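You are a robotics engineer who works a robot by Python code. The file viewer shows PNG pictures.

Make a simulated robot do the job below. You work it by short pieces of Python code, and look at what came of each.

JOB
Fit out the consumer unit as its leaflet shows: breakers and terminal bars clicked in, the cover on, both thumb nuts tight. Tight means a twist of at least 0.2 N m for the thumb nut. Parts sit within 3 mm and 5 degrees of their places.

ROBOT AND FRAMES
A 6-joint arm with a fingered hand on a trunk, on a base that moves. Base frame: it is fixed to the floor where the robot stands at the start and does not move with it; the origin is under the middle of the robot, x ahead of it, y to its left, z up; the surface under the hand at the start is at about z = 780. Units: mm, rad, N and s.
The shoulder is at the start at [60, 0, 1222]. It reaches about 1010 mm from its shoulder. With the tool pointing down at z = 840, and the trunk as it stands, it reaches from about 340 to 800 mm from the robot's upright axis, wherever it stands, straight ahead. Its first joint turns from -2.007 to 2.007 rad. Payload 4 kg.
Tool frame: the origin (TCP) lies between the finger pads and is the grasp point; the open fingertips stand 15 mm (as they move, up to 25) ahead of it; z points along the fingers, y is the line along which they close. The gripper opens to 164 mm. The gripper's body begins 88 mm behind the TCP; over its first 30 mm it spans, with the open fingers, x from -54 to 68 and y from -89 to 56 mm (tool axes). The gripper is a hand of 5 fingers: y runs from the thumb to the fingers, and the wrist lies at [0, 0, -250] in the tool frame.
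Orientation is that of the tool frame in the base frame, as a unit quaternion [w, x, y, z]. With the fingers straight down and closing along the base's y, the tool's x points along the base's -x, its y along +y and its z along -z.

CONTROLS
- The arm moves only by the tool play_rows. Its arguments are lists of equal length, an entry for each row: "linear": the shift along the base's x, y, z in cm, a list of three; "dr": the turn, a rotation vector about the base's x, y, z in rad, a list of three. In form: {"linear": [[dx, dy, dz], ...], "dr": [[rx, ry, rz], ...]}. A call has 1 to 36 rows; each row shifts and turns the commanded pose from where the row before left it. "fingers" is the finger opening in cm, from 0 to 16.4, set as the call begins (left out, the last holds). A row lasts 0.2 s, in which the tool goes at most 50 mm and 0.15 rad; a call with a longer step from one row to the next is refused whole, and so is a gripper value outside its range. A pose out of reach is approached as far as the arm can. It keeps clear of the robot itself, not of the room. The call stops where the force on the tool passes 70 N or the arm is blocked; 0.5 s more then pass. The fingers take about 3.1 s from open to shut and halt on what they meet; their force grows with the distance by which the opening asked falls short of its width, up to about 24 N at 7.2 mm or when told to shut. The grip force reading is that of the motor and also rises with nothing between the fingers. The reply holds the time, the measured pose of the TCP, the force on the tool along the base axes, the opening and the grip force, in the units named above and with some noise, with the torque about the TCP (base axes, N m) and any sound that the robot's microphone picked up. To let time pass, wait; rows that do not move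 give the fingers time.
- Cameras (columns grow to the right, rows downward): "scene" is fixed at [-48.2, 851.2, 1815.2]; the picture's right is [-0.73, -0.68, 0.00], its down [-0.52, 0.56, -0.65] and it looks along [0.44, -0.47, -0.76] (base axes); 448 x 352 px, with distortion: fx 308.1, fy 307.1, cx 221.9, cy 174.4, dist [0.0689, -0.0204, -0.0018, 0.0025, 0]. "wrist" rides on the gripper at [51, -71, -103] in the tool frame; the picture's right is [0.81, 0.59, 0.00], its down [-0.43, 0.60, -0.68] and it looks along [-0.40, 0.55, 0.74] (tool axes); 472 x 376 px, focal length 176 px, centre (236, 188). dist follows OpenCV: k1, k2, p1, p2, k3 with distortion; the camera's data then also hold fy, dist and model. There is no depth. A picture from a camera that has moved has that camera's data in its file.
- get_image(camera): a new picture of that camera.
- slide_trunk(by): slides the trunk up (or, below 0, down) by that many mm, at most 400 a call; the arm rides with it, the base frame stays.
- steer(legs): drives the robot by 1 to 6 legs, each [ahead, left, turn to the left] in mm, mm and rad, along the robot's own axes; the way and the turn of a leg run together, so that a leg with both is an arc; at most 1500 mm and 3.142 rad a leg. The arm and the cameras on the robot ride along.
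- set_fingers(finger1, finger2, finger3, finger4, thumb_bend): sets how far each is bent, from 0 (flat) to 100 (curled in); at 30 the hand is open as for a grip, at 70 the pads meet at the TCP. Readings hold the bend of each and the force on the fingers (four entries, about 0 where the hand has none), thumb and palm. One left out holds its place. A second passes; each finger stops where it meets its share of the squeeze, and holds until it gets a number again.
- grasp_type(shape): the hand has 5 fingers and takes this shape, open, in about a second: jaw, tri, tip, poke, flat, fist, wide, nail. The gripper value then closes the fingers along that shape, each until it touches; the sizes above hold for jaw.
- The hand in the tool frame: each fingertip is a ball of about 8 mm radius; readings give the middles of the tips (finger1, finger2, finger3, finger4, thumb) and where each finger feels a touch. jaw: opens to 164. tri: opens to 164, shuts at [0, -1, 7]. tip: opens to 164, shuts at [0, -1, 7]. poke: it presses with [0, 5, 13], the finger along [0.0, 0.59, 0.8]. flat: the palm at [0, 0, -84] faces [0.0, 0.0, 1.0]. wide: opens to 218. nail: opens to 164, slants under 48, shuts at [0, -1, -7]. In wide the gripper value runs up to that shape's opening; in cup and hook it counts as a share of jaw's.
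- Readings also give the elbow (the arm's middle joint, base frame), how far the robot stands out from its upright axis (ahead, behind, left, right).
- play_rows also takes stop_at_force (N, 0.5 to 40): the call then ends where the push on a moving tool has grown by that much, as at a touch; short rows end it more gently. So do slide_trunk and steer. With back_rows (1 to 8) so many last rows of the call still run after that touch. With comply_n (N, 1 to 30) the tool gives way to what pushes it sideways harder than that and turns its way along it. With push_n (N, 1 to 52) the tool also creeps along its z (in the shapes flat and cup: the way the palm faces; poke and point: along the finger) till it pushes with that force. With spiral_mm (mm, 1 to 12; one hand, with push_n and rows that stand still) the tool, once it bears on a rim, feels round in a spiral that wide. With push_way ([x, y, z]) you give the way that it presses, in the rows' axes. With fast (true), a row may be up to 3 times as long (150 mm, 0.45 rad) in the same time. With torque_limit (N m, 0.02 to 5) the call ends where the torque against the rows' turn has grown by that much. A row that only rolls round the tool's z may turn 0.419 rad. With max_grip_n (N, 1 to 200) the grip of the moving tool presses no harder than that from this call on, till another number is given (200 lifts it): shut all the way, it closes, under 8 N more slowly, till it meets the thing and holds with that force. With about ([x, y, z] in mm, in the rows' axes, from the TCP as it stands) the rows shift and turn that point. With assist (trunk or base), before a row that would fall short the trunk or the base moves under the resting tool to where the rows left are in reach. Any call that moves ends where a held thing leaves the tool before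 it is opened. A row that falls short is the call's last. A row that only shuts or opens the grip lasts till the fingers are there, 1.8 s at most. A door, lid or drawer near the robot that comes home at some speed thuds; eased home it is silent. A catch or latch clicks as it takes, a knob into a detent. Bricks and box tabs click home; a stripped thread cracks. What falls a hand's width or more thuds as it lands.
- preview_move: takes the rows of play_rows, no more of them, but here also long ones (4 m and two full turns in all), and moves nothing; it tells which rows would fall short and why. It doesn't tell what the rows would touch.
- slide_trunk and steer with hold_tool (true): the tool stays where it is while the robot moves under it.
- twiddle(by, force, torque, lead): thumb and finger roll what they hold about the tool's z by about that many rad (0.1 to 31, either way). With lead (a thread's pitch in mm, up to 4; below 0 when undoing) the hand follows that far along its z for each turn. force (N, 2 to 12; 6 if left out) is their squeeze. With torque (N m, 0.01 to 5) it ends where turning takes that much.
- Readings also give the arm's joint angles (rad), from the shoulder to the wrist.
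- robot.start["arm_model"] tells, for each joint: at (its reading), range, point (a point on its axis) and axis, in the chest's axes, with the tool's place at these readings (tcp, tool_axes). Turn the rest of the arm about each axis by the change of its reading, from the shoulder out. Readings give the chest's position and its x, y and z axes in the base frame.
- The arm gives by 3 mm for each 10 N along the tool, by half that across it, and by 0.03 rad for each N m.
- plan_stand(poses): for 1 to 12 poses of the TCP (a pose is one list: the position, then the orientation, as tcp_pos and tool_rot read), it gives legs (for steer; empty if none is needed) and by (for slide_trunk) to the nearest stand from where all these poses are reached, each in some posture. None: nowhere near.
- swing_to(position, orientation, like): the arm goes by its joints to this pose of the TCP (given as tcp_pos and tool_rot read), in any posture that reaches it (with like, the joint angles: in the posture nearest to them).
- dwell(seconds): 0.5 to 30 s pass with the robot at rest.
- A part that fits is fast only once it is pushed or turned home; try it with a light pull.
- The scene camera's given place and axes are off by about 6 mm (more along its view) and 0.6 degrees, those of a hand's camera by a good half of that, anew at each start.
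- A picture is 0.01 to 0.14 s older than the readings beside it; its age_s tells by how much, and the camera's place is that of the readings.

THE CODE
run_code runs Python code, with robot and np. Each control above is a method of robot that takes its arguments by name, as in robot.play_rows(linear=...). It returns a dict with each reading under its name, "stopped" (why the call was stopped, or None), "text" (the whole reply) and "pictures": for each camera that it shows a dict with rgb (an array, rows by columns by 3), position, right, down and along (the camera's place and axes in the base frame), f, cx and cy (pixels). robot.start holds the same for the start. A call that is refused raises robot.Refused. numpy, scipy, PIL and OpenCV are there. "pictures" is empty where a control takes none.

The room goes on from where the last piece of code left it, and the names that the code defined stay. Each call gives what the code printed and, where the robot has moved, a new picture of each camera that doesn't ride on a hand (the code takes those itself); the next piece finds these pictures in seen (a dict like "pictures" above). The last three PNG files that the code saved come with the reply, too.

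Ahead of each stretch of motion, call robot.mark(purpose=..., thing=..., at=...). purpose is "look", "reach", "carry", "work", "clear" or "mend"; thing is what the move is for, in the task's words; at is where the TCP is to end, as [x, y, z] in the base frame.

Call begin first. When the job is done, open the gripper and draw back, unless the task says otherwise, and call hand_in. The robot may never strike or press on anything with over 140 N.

Request:
begin()

```text
The code runs in /workdir/runs/start0.
time_s: 0.0
tcp_pos: [488.4, -174.4, 1111.7]
tool_rot: [-0.001, 0.0, 1.0, 0.0]
wrist_force: [-0.2, -0.1, 0.5]
moment: [0.04, 0.03, -0.03]
opening: 163.7
grip_force: 0.0
shape: jaw
bend: [30.0, 30.0, 30.0, 30.0, 30.0]
finger forces: [0.0, 0.0, 0.0, 0.1, 0.0, 0.0]
fingertips: [[85.3, -27.3, 7.1], [53.1, 72.3, 7.4], [-53.2, 72.9, 7.5], [-84.5, -28.4, 6.6], [-0.2, -89.8, 6.9]]
joint angles: [0.391, 0.197, 0.0, 1.979, 0.0, 0.965, -1.962]
elbow: [158.2, -41.4, 1560.1]
trunk travel left (down, up): [-750.0, 240.0]
robot x, y, heading: [-0.9, -1.3, 0.003]
stands out: [585.0, 308.0, 308.0, 308.0]
chest position: [1.0, 0.1, 1222.0]
chest axes: [[1.0, 0.0, -0.001], [0.0, 1.0, -0.0003], [0.001, 0.0003, 1.0]]
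at 0 s; pictures: scene
```

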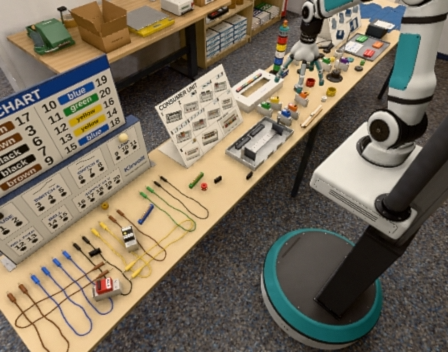

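```python
import numpy as np, cv2
from PIL import Image
print(robot.start.keys())
print(robot.start['arm_model'])
def save(rgb,name,scale=2,crop=None):
    im=Image.fromarray(np.asarray(rgb).astype(np.uint8))
    if crop: im=im.crop(crop)
    im=im.resize((int(im.width*scale),int(im.height*scale)),Image.BICUBIC)
    im.save(name)
s=robot.get_image(camera='scene')
w=robot.get_image(camera='wrist')
print(s.keys()); 
S0=s['pictures']['scene'];W0=w['pictures']['wrist']
print({k:v for k,v in S0.items() if k!='rgb'})
print({k:v for k,v in W0.items() if k!='rgb'})
save(S0['rgb'],'s.png',3)
save(S0['rgb'],'s2.png',6,(150,20,380,200))
save(W0['rgb'],'w.png',3)
```

```text
dict_keys(['stopped', 'text', 'time_s', 'tcp_pos', 'tool_rot', 'wrist_force', 'moment', 'opening', 'grip_force', 'shape', 'bend', 'finger forces', 'fingertips', 'joint angles', 'elbow', 'trunk travel left (down, up)', 'robot x, y, heading', 'stands out', 'chest position', 'chest axes', 'pictures', 'arm_model'])
{'at': [0.39095, 0.19757, 0.0, 1.97851, -0.00017, 0.96552, -1.96175], 'range': [[-1.95477, 1.95477], [-0.31416, 2.70526], [0.0, 0.0], [0.03491, 2.56563], [-2.86234, 2.86234], [-1.41372, 1.41372], [-3.00197, 3.00197]], 'point': [[58.8, -0.3, -99.6], [58.7, -0.4, 0.4], [77.8, -8.3, 104.2], [157.7, -41.4, 338.7], [276.6, -90.4, 297.3], [485.8, -176.5, 141.1], [485.9, -176.5, 71.1]], 'axis': [[0.001, 0.0003, -1.0], [0.3811, 0.9245, 0.0007], [0.0, 0.0, 0.0], [0.3811, 0.9245, 0.0007], [0.7609, -0.3132, -0.5683], [0.381, 0.9246, 0.0005], [0.0011, 0.0001, -1.0]], 'slides': [False, False, False, False, False, False, False], 'tcp': [486.0, -176.4, -108.9], 'tool_axes': [[-1.0, -0.0001, -0.0011], [-0.0001, 1.0, 0.0001], [0.0011, 0.0001, -1.0]]}
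dict_keys(['stopped', 'text', 'taken', 'pictures'])
{'position': array([ -48.2,  851.2, 1815.2]), 'right': array([-0.7308, -0.6826,  0.    ]), 'down': array([-0.5209,  0.5576, -0.6463]), 'along': array([ 0.4412, -0.4723, -0.7631]), 'f': 308.1, 'cx': 221.9, 'cy': 174.4, 'fy': 307.1, 'dist': array([ 0.0689, -0.0204, -0.0018,  0.0025,  0.    ]), 'model': 'radial', 'age_s': 0.116}
{'position': array([ 437.3, -245.8, 1214.1]), 'right': array([-0.8092,  0.5875,  0.    ]), 'down': array([0.4324, 0.5954, 0.6772]), 'along': array([ 0.3978,  0.5481, -0.7358]), 'f': 175.7, 'cx': 236.0, 'cy': 188.0, 'age_s': 0.048}
at 0 s; pictures: s.png, s2.png, w.png
```

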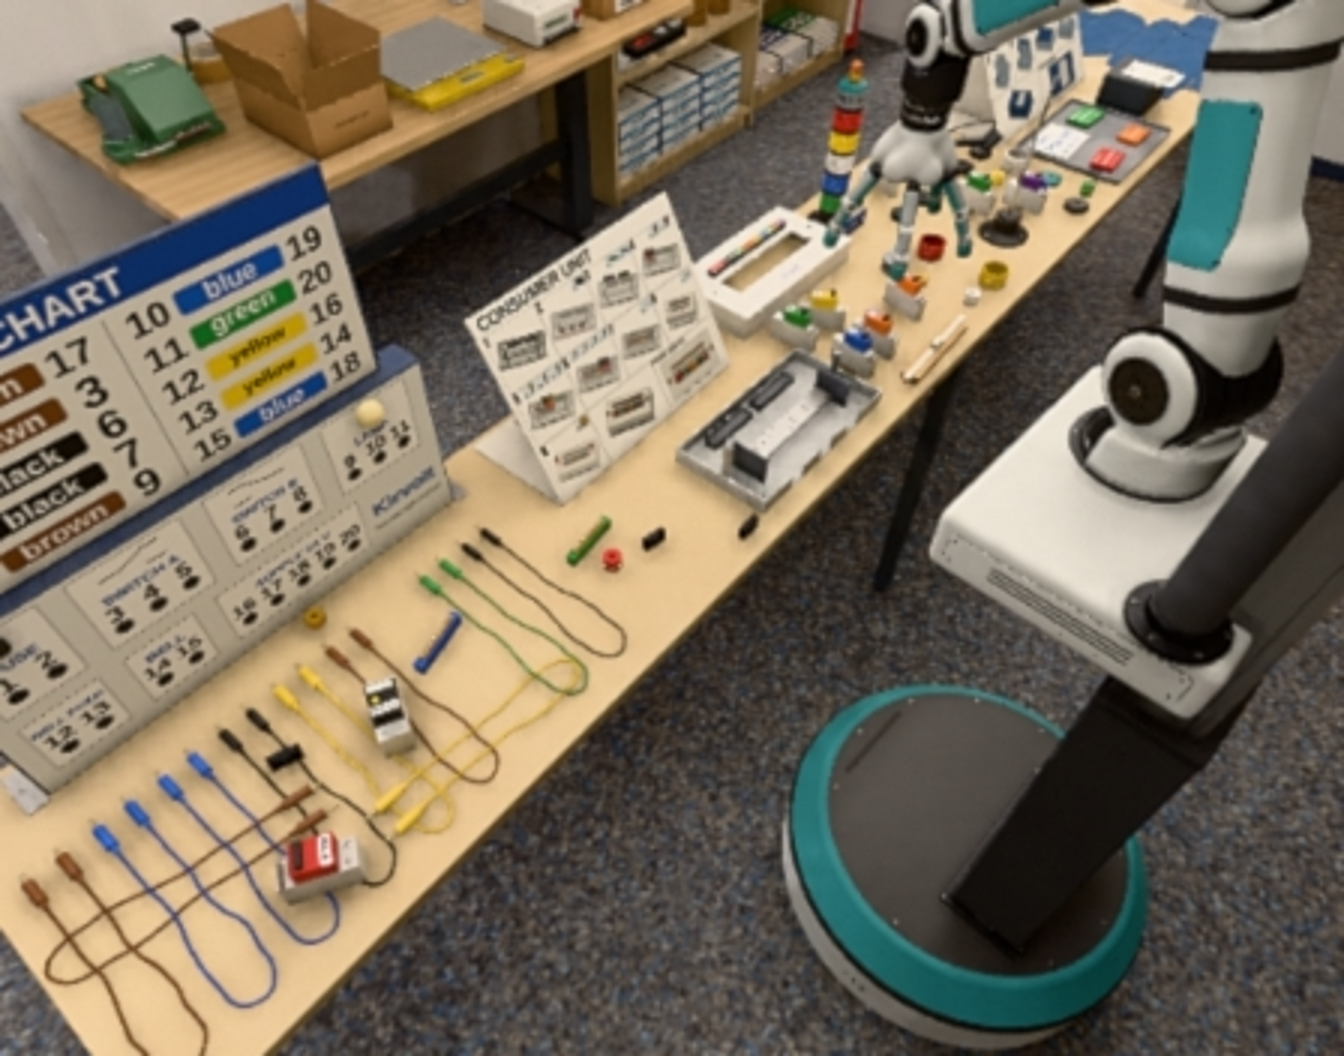

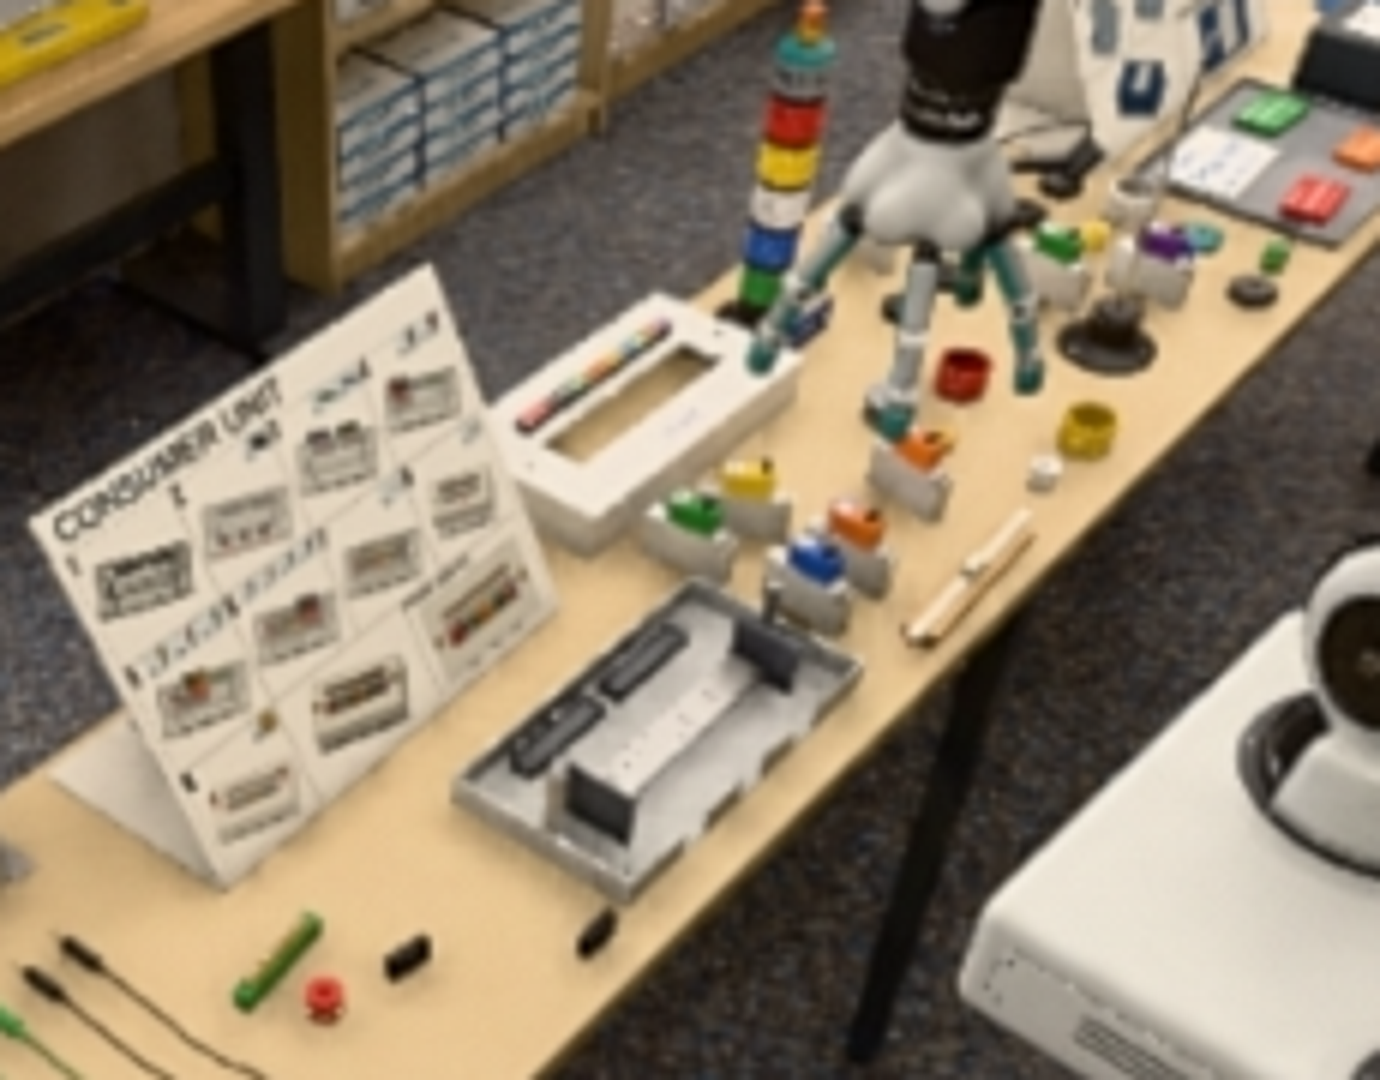

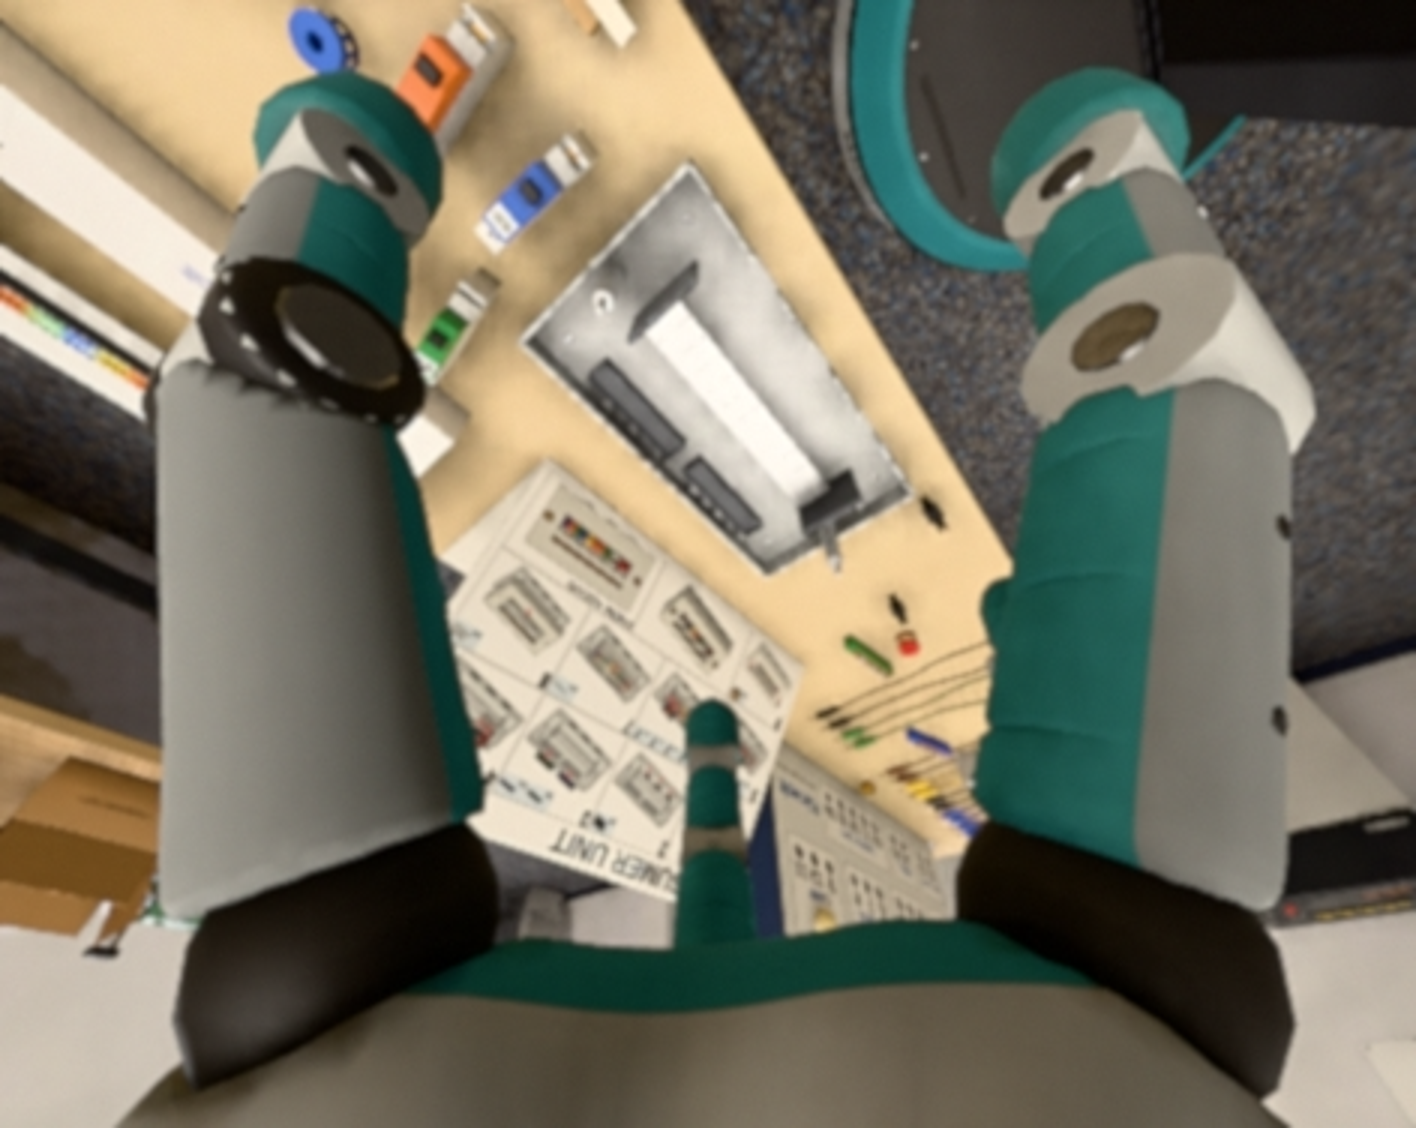

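```python
from scipy.spatial.transform import Rotation as Rot
from PIL import ImageDraw
def grab(cam,n=6):
    ps=[robot.get_image(camera=cam)['pictures'][cam] for i in range(n)]
    P=dict(ps[-1]); P['rgb']=np.mean([p['rgb'].astype(float) for p in ps],0)
    for k in ['position','right','down','along']:
        P[k]=np.mean([np.array(p[k]) for p in ps],0)
    return P
def camR(P):
    R=np.array([P['right'],P['down'],P['along']],float)
    u,s,vt=np.linalg.svd(R); return u@vt
def proj(P,X):
    X=np.asarray(X,float); sh=X.shape[:-1]
    c=(X.reshape(-1,3)-P['position'])@camR(P).T
    z=np.where(c[:,2]>1e-3,c[:,2],1e-3)
    x=c[:,0]/z;y=c[:,1]/z
    if 'dist' in P:
        k1,k2,p1,p2,k3=P['dist']; r2=np.minimum(x*x+y*y,2.5)
        d=1+k1*r2+k2*r2**2+k3*r2**3
        x,y=x*d+2*p1*x*y+p2*(r2+2*x*x),y*d+p1*(r2+2*y*y)+2*p2*x*y
    return np.stack([P['f']*x+P['cx'],P.get('fy',P['f'])*y+P['cy']],-1).reshape(sh+(2,))
def ray(P,uv):
    K=np.array([[P['f'],0,P['cx']],[0,P.get('fy',P['f']),P['cy']],[0,0,1]])
    n=cv2.undistortPoints(np.array(uv,float).reshape(1,1,2),K,np.array(P.get('dist',np.zeros(5)),float)).ravel()
    d=camR(P).T@np.array([n[0],n[1],1]); return d/np.linalg.norm(d)
def onz(P,uv,z):
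    d=ray(P,uv); return P['position']+d*(z-P['position'][2])/d[2]
def tri(obs):
    A=np.zeros((3,3));b=np.zeros(3)
    for P,uv in obs:
        d=ray(P,uv);M=np.eye(3)-np.outer(d,d);A+=M;b+=M@P['position']
    X=np.linalg.solve(A,b)
    return X,[np.round(proj(P,X)-np.array(uv),1) for P,uv in obs]
def plane_view(P,o,ex,ey,w,h,s):
    u,v=np.meshgrid(np.arange(int(w*s))/s,np.arange(int(h*s))/s)
    X=np.array(o)+u[...,None]*np.array(ex)+v[...,None]*np.array(ey)
    m=proj(P,X).astype(np.float32)
    return np.clip(cv2.remap(P['rgb'].astype(np.float32),m[...,0],m[...,1],cv2.INTER_CUBIC),0,255).astype(np.uint8)
def top(P,z,x0,x1,y0,y1,s,name=None,grid=50):
    # up = +x, left=+y
    im=Image.fromarray(plane_view(P,[x1,y1,z],[0,-1,0],[-1,0,0],y1-y0,x1-x0,s))
    d=ImageDraw.Draw(im,'RGBA')
    if grid:
        for x in np.arange(np.ceil(x0/grid)*grid,x1+1e-6,grid):
            d.line([(0,(x1-x)*s),(im.width,(x1-x)*s)],fill=(0,255,255,70)); d.text((2,(x1-x)*s),'%d'%x,fill=(255,0,0,255))
        for y in np.arange(np.ceil(y0/grid)*grid,y1+1e-6,grid):
            d.line([((y1-y)*s,0),((y1-y)*s,im.height)],fill=(0,255,255,70)); d.text(((y1-y)*s+2,2),'%d'%y,fill=(255,0,0,255))
    if name: im.save(name)
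    return im
S0=grab('scene',16);W0=grab('wrist',8)
top(S0,780,250,850,-800,900,0.9,'a.png')
top(W0,780,250,850,-400,500,1.5,'b.png')
save(np.clip(S0['rgb'],0,255),'s2.png',10,(150,55,250,175))
```

```text
at 0 s; pictures: a.png, b.png, s2.png
```

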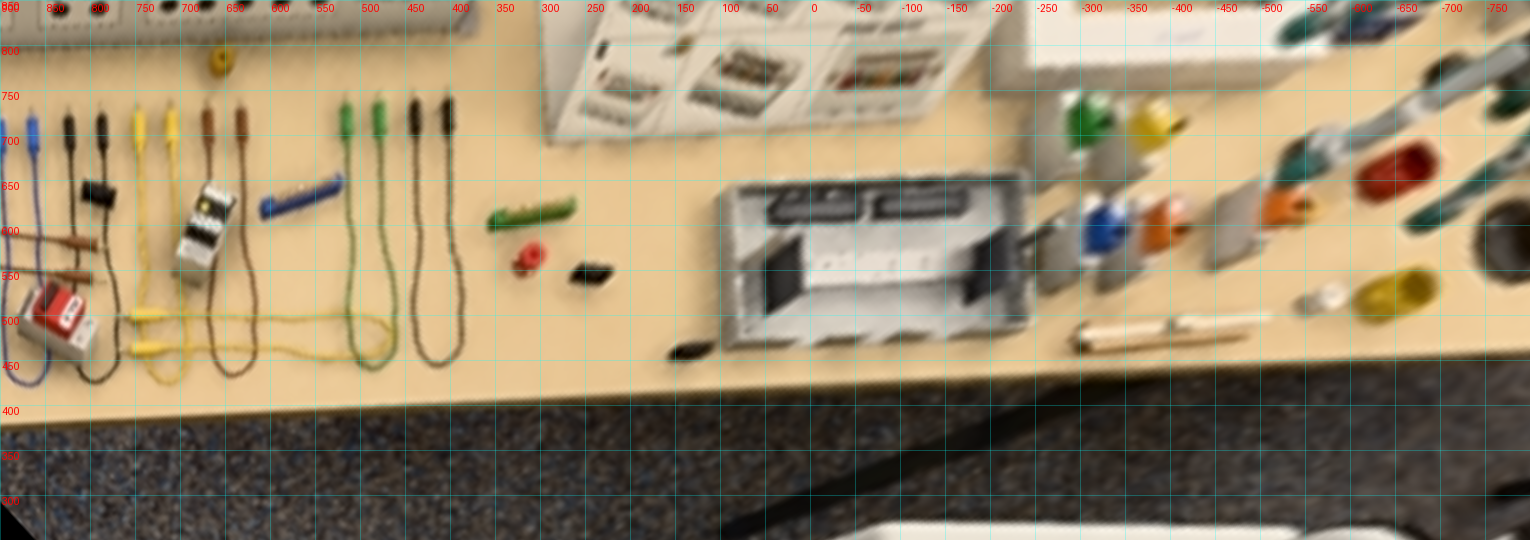

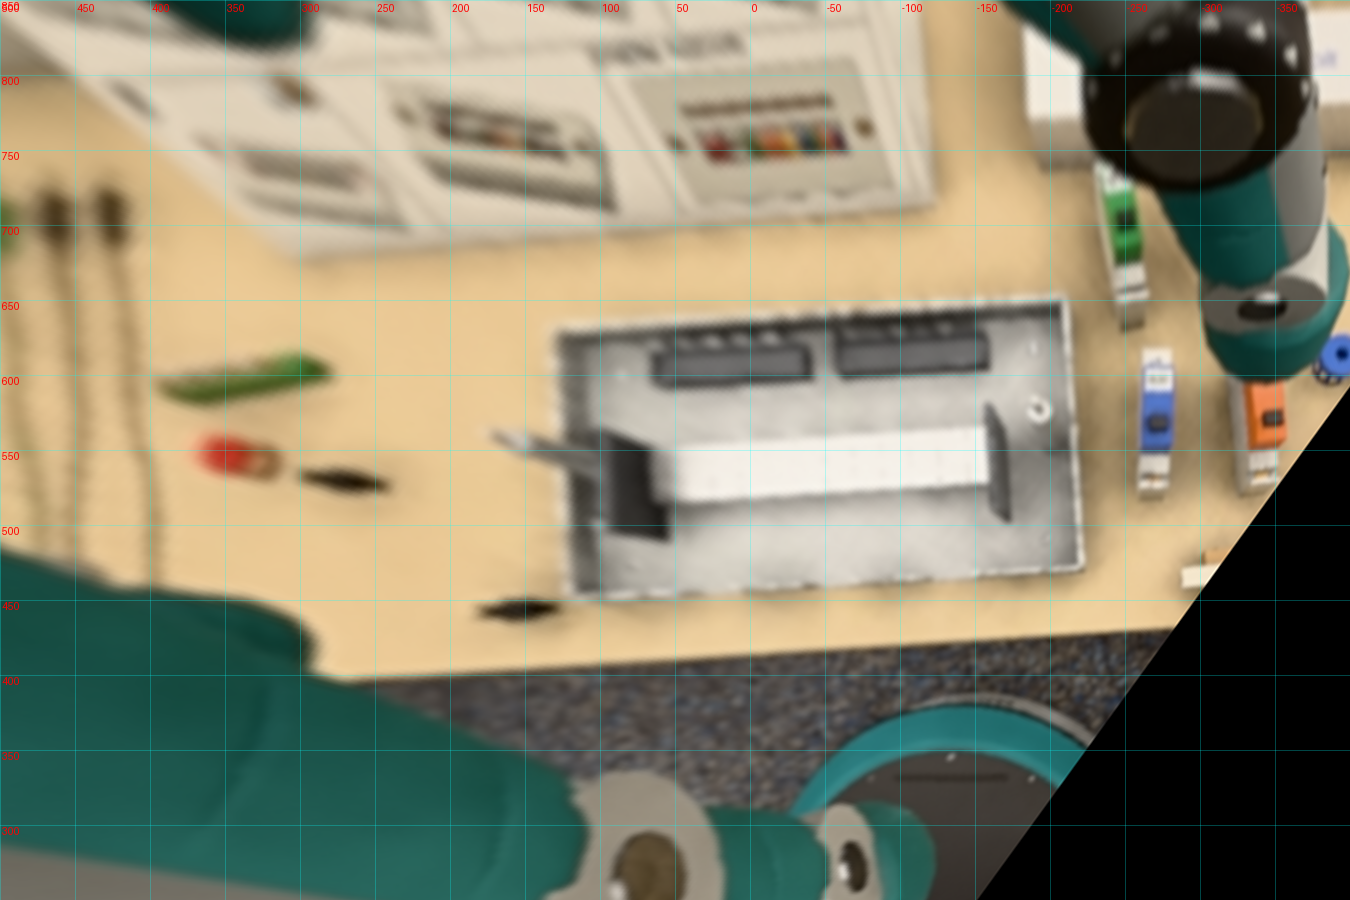

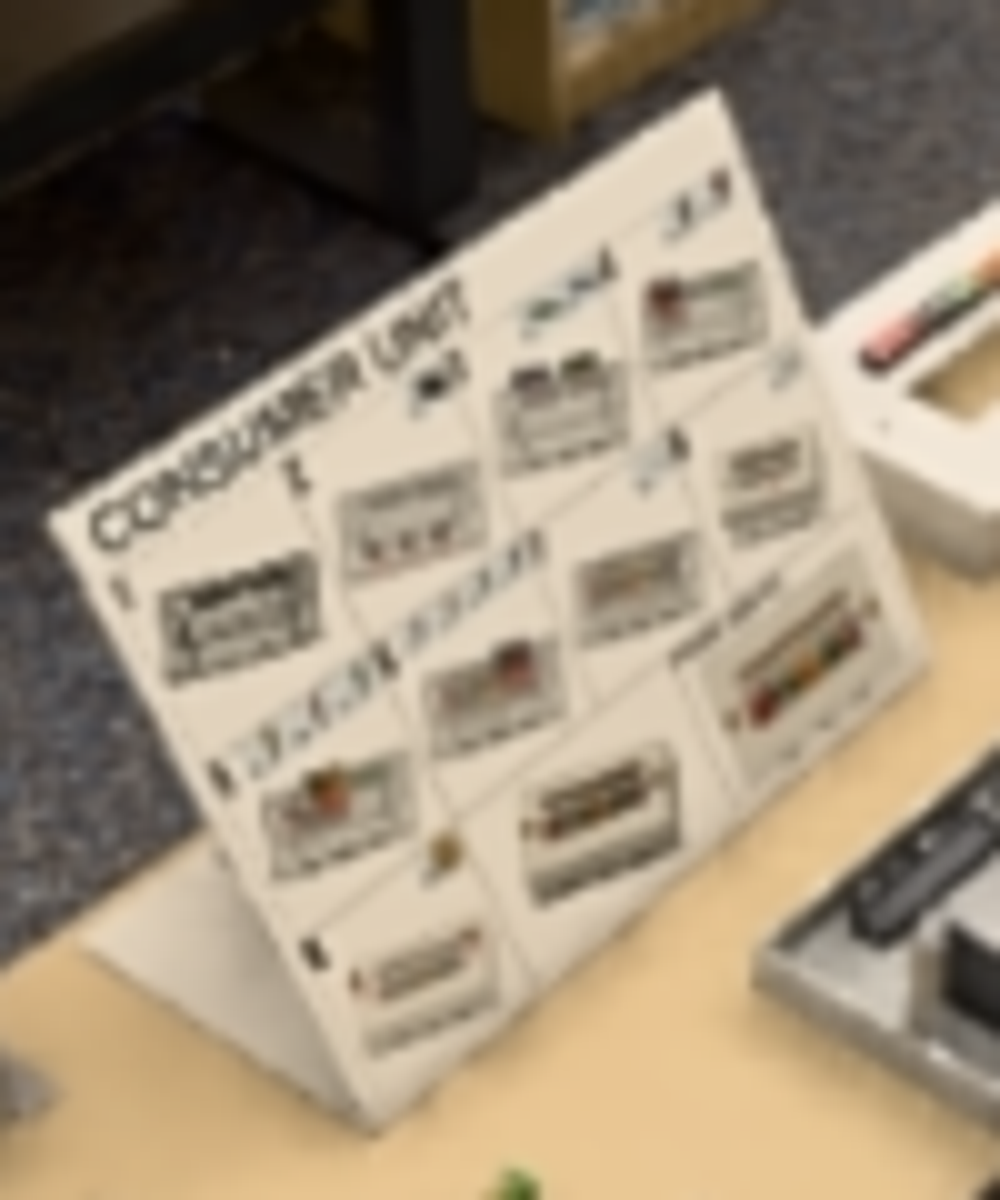

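```python
import time
def sp(x,y,x0=150,y0=55,s=10): return (x0+x/s-0.5,y0+y/s-0.5)
def wp(x,y,s=3): return (x/s-0.5,y/s-0.5)
print(tri([(S0,sp(375,1135)),(W0,wp(805,665))]))
print(tri([(S0,sp(932,660)),(W0,wp(549,459))]))
BL=onz(S0,sp(375,1135),780);BR=onz(S0,sp(932,660),780)
print(BL,BR,np.linalg.norm(BL-BR))
ex=(BR-BL)/np.linalg.norm(BR-BL)
for B,uv in [(BL,sp(48,515)),(BR,sp(717,88))]:
    d=ray(S0,uv); t=((B-S0['position'])@ex)/(d@ex); T=S0['position']+t*d; print(T,np.linalg.norm(T-B),np.degrees(np.arctan2(T[2]-B[2],np.linalg.norm((T-B)[:2]))))
save(np.clip(S0['rgb'],0,255),'s2.png',10,(235,20,375,135))
save(np.clip(S0['rgb'],0,255),'s3.png',8,(80,160,265,310))
```

```text
(array([677.00468246, 295.63621431, 788.48966022]), [array([0.9, 1. ]), array([-0.9,  1.2])])
(array([ 713.95558417, -122.96050815,  785.40493837]), [array([0.3, 0.4]), array([-0.6,  0.7])])
[690.31314108 289.71299336 780.        ] [ 721.21364654 -129.25690551  780.        ] 420.1078640010181
[ 834.76002795  300.36645994 1050.3993651 ] 306.74780540771985 61.824304930672795
[ 862.96660413 -118.8021257  1045.70438381] 301.3337402003703 61.85554452935158
at 0 s; pictures: s2.png, s3.png
```

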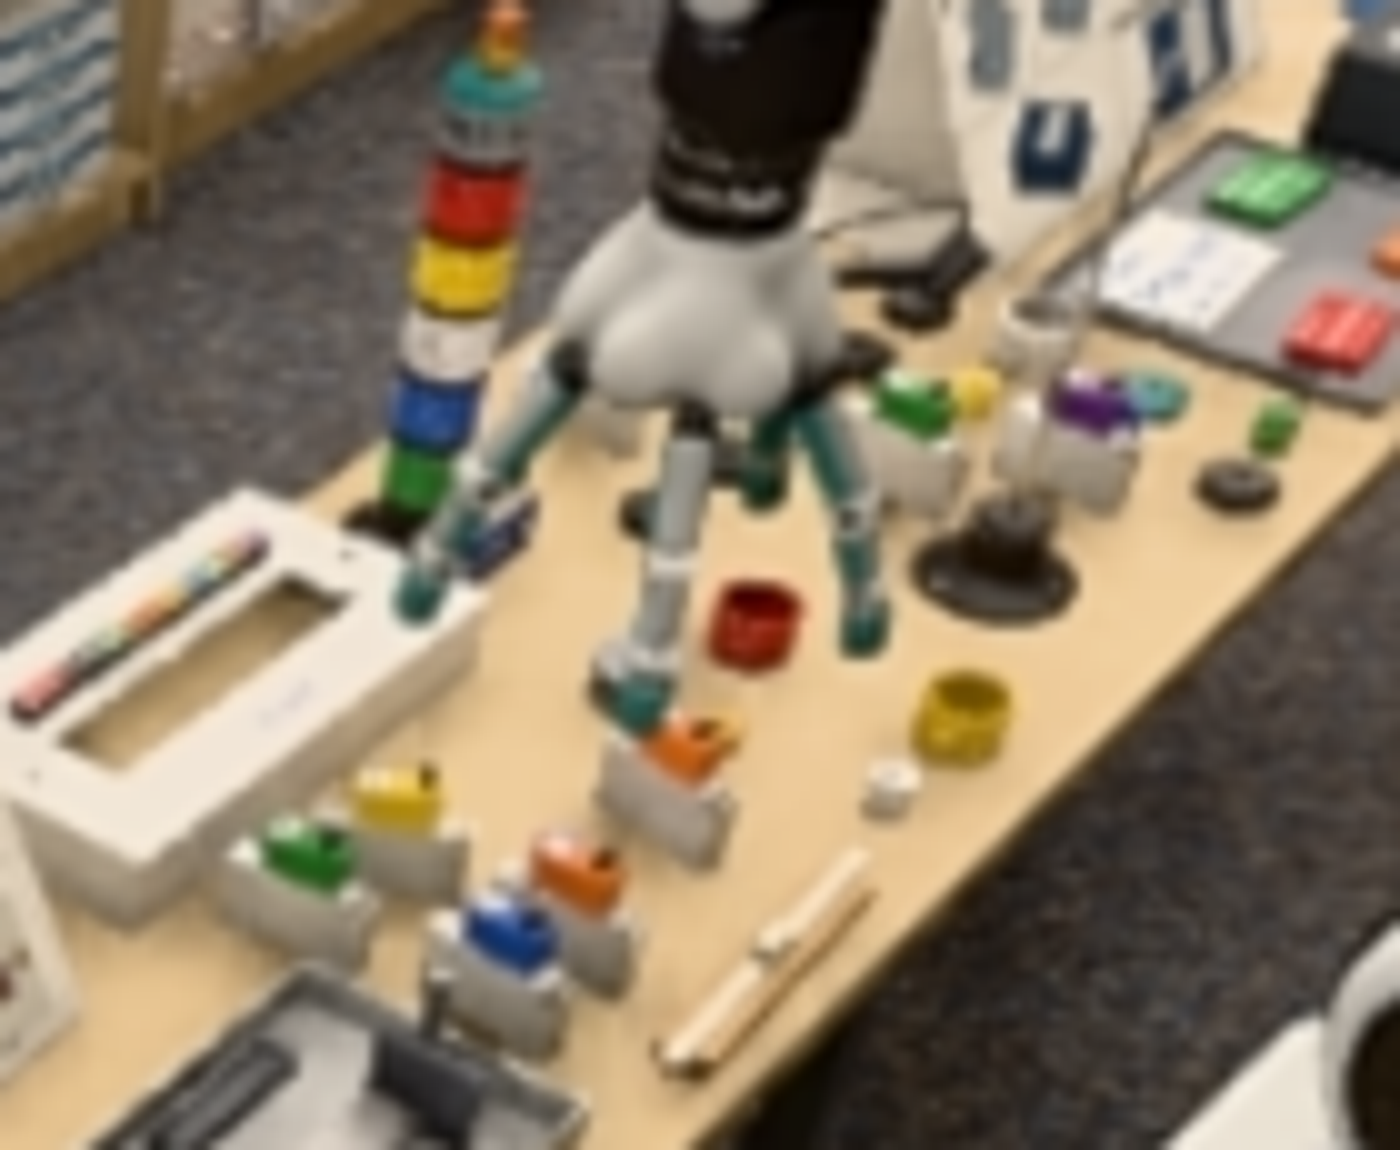

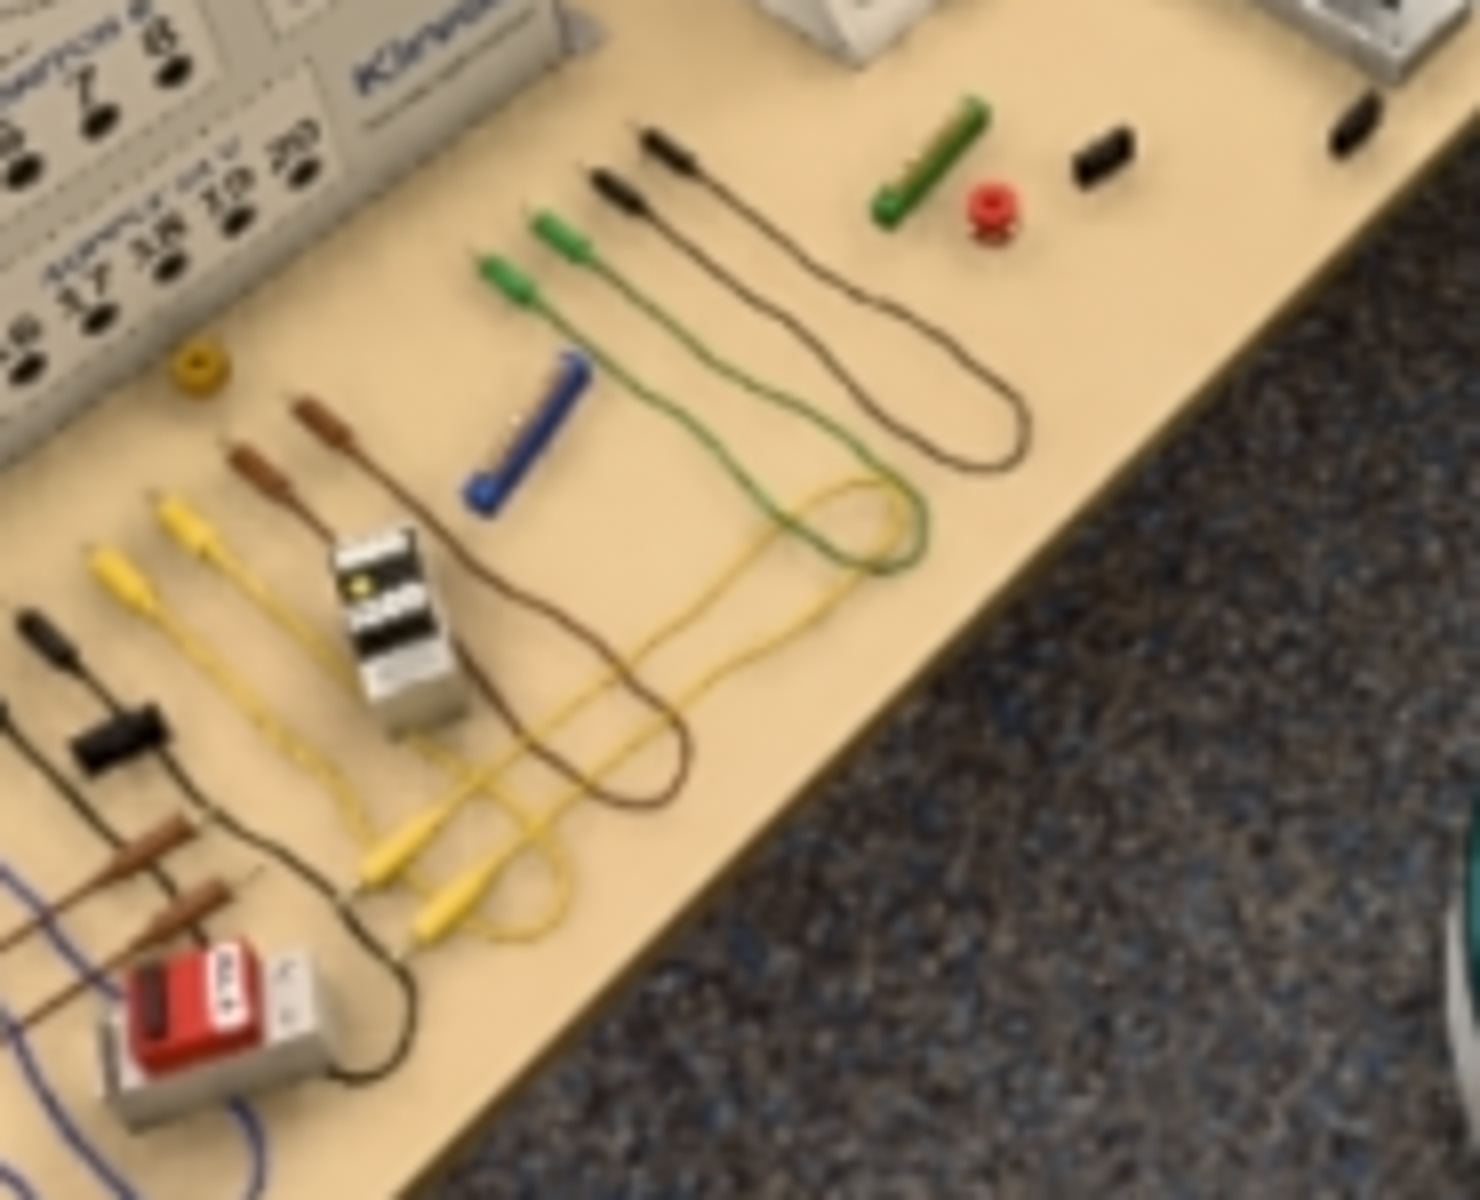

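```python
import pickle
def q2R(q): return Rot.from_quat([q[1],q[2],q[3],q[0]]).as_matrix()
def R2q(R):
    q=Rot.from_matrix(R).as_quat(); return [float(q[3]),float(q[0]),float(q[1]),float(q[2])]
R0=np.array([[-1,0,0],[0,1,0],[0,0,-1.]])
def Rz(d): return Rot.from_euler('z',d,degrees=True).as_matrix()
def Rv(ax,d): ax=np.array(ax,float); return Rot.from_rotvec(ax/np.linalg.norm(ax)*np.radians(d)).as_matrix()
def Ryaw(d): return Rz(d)@R0
ST=dict(robot.start)
def upd(r,quiet=False):
    global ST
    ST=r
    if not quiet: show()
    return r
def pos(): return np.array(ST['tcp_pos'],float)
def rot(): return q2R(ST['tool_rot'])
def show():
    r=ST; R=rot(); 
    print('t',r['time_s'],'pos',r['tcp_pos'],'yaw %.1f'%np.degrees(np.arctan2(-R[0,1],R[1,1])),'z',np.round(R[:,2],3),'F',r['wrist_force'],'M',r['moment'],'open',r['opening'],'grip',r['grip_force'],'STOP' if r['stopped'] else '',r['stopped'] or '')
    for l in r['text'].split('\n'):
        if not any(l.startswith(k) for k in ['time_s','tcp_pos','tool_rot','wrist_force','moment','opening','grip_force','shape','bend','finger forces','fingertips','joint angles','elbow','trunk travel','robot x','stands out','chest']): print('   >',l)
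Rt=rot()
print('cam in tool',Rt.T@(W0['position']-pos()),camR(W0)@Rt)
CAMP=np.array([51.,-71,-103]);CAMR=camR(W0)@Rt
robot.mark(purpose='look',thing='leaflet',at=[640,0,950])
r=upd(robot.grasp_type(shape='tip'))
print(r['text'])
W1=grab('wrist',4); save(W1['rgb'],'w.png',2.5)
```

```text
cam in tool [  51.3046976  -71.4       -102.2975953] [[ 0.80921429  0.58751157  0.00154427]
 [-0.43097608  0.59539103 -0.67806279]
 [-0.39928918  0.54803256  0.73500236]]
t 0.9 pos [488.2, -174.0, 1111.9] yaw -0.0 z [-0.002  0.    -1.   ] F [0.4, 0.1, -0.1] M [-0.01, 0.0, -0.01] open 163.7 grip 0.0  
time_s: 0.9
tcp_pos: [488.2, -174.0, 1111.9]
tool_rot: [-0.001, 0.0, 1.0, 0.0]
wrist_force: [0.4, 0.1, -0.1]
moment: [-0.01, 0.0, -0.01]
opening: 163.7
grip_force: 0.0
shape: tip
bend: [0.0, 30.0, 30.0, 0.0, 22.0]
finger forces: [0.0, 0.0, 0.0, 0.0, 0.0, 0.1]
fingertips: [[112.5, -36.7, -10.4], [53.1, 72.3, 7.4], [-53.2, 72.9, 7.5], [-112.2, -35.9, -9.7], [-0.2, -89.8, 6.9]]
joint angles: [0.391, 0.197, 0.0, 1.979, -0.002, 0.967, -1.96]
elbow: [158.2, -41.4, 1560.1]
trunk travel left (down, up): [-750.0, 240.0]
robot x, y, heading: [-0.9, -1.3, 0.003]
stands out: [613.0, 308.0, 308.0, 308.0]
chest position: [1.0, 0.1, 1222.0]
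chest axes: [[1.0, 0.0, -0.001], [0.0, 1.0, -0.0003], [0.001, 0.0003, 1.0]]
at 1 s; pictures: scene, w.png
```

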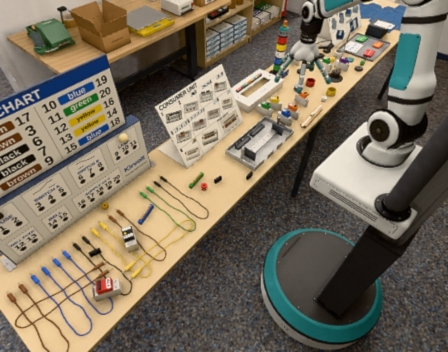

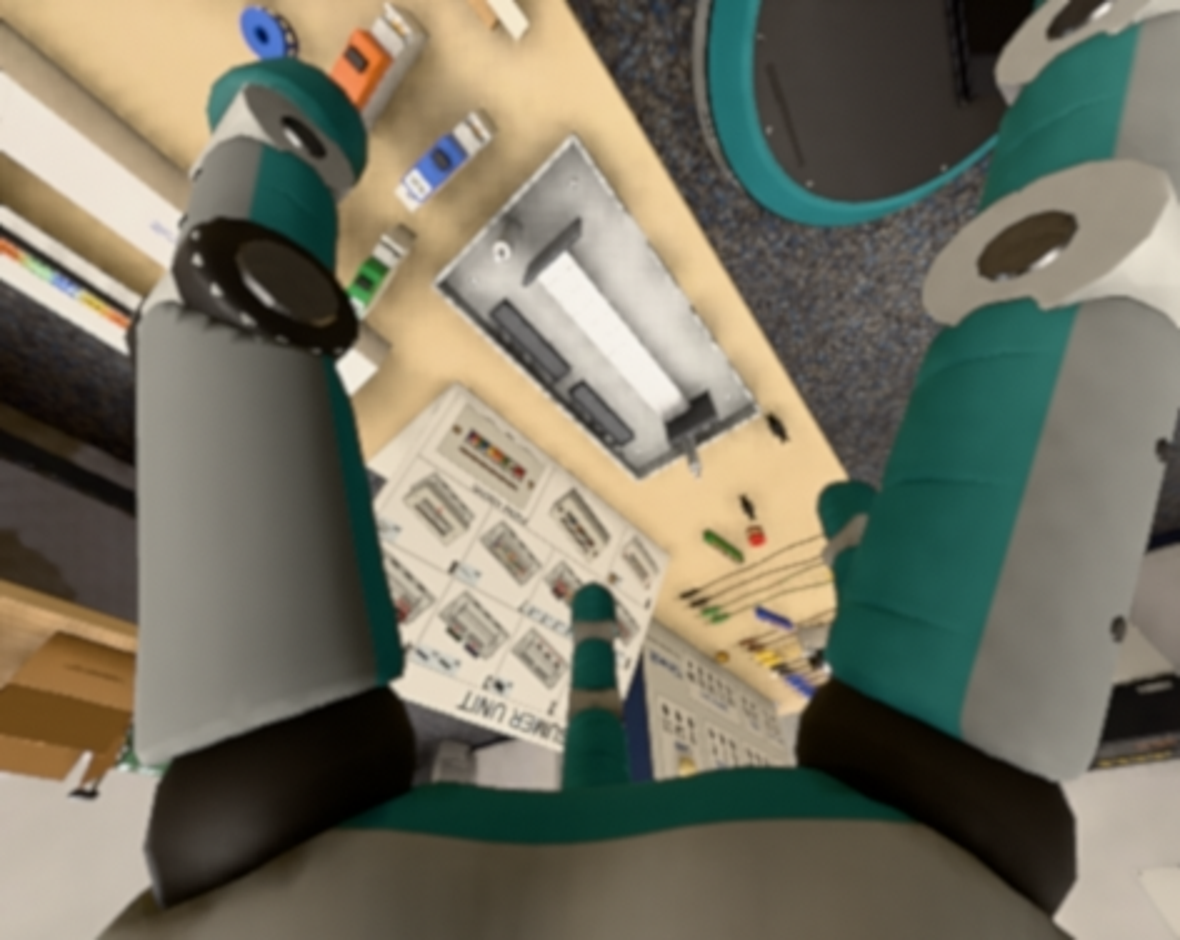

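```python
from scipy.spatial.transform import Slerp
from scipy.interpolate import PchipInterpolator
def path_rows(wps,v=40.,w=0.12,start=None,ease=True,nmin=1,blend=30.):
    # wps: list of (pos,R or None); corners rounded; v mm/row, w rad/row
    p0,Rs=(pos(),rot()) if start is None else start
    P=[np.array(p0,float)];Q=[Rs]
    for p,R in wps:
        P.append(np.array(p,float) if p is not None else P[-1]);Q.append(R if R is not None else Q[-1])
    L=[0]
    for i in range(1,len(P)):
        L.append(L[-1]+max(np.linalg.norm(P[i]-P[i-1])/v,Rot.from_matrix(Q[i]@Q[i-1].T).magnitude()/w,1e-4))
    L=np.array(L);P=np.array(P);sl=Slerp(L,Rot.from_matrix(np.array(Q)))
    def at(s):
        p=np.array([np.interp(s,L,P[:,k]) for k in range(3)])
        for i in range(1,len(P)-1):
            d0=np.linalg.norm(P[i]-P[i-1]);d1=np.linalg.norm(P[i+1]-P[i])
            if d0<1 or d1<1: continue
            b=min(blend,0.45*d0,0.45*d1)
            s0=L[i]-(L[i]-L[i-1])*b/d0;s1=L[i]+(L[i+1]-L[i])*b/d1
            if s0<s<s1:
                t=(s-s0)/(s1-s0);A=P[i]+(P[i-1]-P[i])*b/d0;B=P[i]+(P[i+1]-P[i])*b/d1
                p=(1-t)**2*A+2*t*(1-t)*P[i]+t*t*B
        return p,sl(min(max(s,0),L[-1]))
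    T=L[-1]
    n=max(nmin,int(np.ceil(T+(2 if ease and T>0.6 else 0))))
    wgt=np.ones(n)
    if ease and n>=3:
        wgt[0]=wgt[-1]=0.35
        if n>=5: wgt[1]=wgt[-2]=0.7
    s=np.concatenate([[0],np.cumsum(wgt)])/wgt.sum()*T
    ps=[at(x) for x in s]
    lin=[((ps[i+1][0]-ps[i][0])/10).tolist() for i in range(n)]
    dr=[(ps[i+1][1]*ps[i][1].inv()).as_rotvec().tolist() for i in range(n)]
    return lin,dr
def go(wps,v=40.,w=0.12,hold=0,quiet=False,nmin=1,ease=True,blend=30.,start=None,**kw):
    lin,dr=path_rows(wps,v,w,nmin=nmin,ease=ease,blend=blend,start=start)
    lin+= [[0,0,0]]*hold; dr+=[[0,0,0]]*hold
    while lin:
        r=robot.play_rows(linear=lin[:36],dr=dr[:36],**kw); lin=lin[36:];dr=dr[36:]
        upd(r,quiet=(quiet or bool(lin)) and not r['stopped'])
        if r['stopped']: break
    return r
def prev(wps,start=None):
    lin,dr=path_rows(wps,v=200,w=0.5,ease=False,start=start)
    r=robot.preview_move(linear=lin,dr=dr); print(r['text']); return r
LB=np.array([683,293,780.]);LR=np.array([716,-126,780.])
lex=(LR-LB)/np.linalg.norm(LR-LB); lh=np.cross([0,0,1],lex); lup=lh*np.cos(np.radians(62))+np.array([0,0,1])*np.sin(np.radians(62)); ln=np.cross(lex,lup)
print(lex,lup,ln)
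def cam2tool(c,along,down):
    along=np.array(along,float);along/=np.linalg.norm(along)
    down=np.array(down,float);down-=along*(along@down);down/=np.linalg.norm(down)
    C=np.array([np.cross(down,along),down,along]); R=C.T@CAMR
    return np.array(c)-R@CAMP,R
def leafpose(u,vv,d,tilt):
    t=np.radians(tilt)
    return cam2tool(LB+lex*u+lup*vv+ln*d,-ln*np.cos(t)+lup*np.sin(t),lup)
p,R=leafpose(310,125,205,18)
print(p,R[:,2])
for t in ST['fingertips']:
    X=p+R@np.array(t); print(np.round(X),round((X-LB)@ln-8))
prev([(p,R)])
```

```text
[ 0.07851581 -0.99691287  0.        ] [0.46802224 0.03686094 0.88294759] [-0.88022182 -0.06932535  0.46947156]
[716.90086512 -14.6856596  957.66817828] [ 0.60409932  0.04912728 -0.79539331]
[629.  48. 908.] 116
[736.  73. 968.] 49
[ 793.   -9. 1006.] 22
[ 749. -124.  988.] 60
[668. -72. 908.] 91
every row is in reach
fingertips at the last pose, as now bent (base frame): [[629.0, 46.0, 908.0], [735.0, 71.0, 969.0], [791.0, -11.0, 1007.0], [748.0, -126.0, 988.0], [666.0, -74.0, 908.0]]
at 1 s; pictures: scene
```

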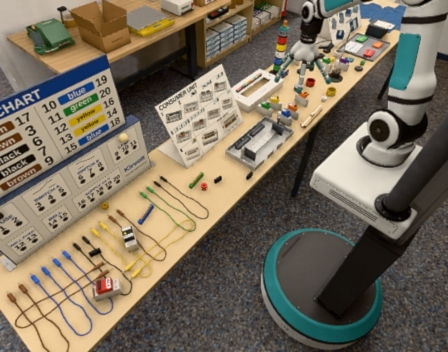

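```python
robot.mark(purpose='look',thing='leaflet',at=p.tolist())
p1,R1=leafpose(310,130,275,12)
go([(p1,R1)])
W2=grab('wrist',8); save(W2['rgb'][::-1,::-1],'w.png',3)
def leafview(P,name,u0=0,u1=420,v0=0,v1=300,s=3.3):
    Image.fromarray(plane_view(P,LB+lex*u0+lup*v1,lex,-lup,u1-u0,v1-v0,s)).save(name)
leafview(W2,'l.png',-20,440,-20,320,3)
```

```text
t 4.1 pos [654.5, -21.5, 982.3] yaw -45.0 z [ 0.513  0.042 -0.857] F [-0.4, 0.4, -0.5] M [0.01, -0.03, -0.01] open 163.7 grip 0.1  
   > joints allow a turn about the tool's z of: [4.887, -1.396]
at 4 s; pictures: scene, w.png, l.png
```

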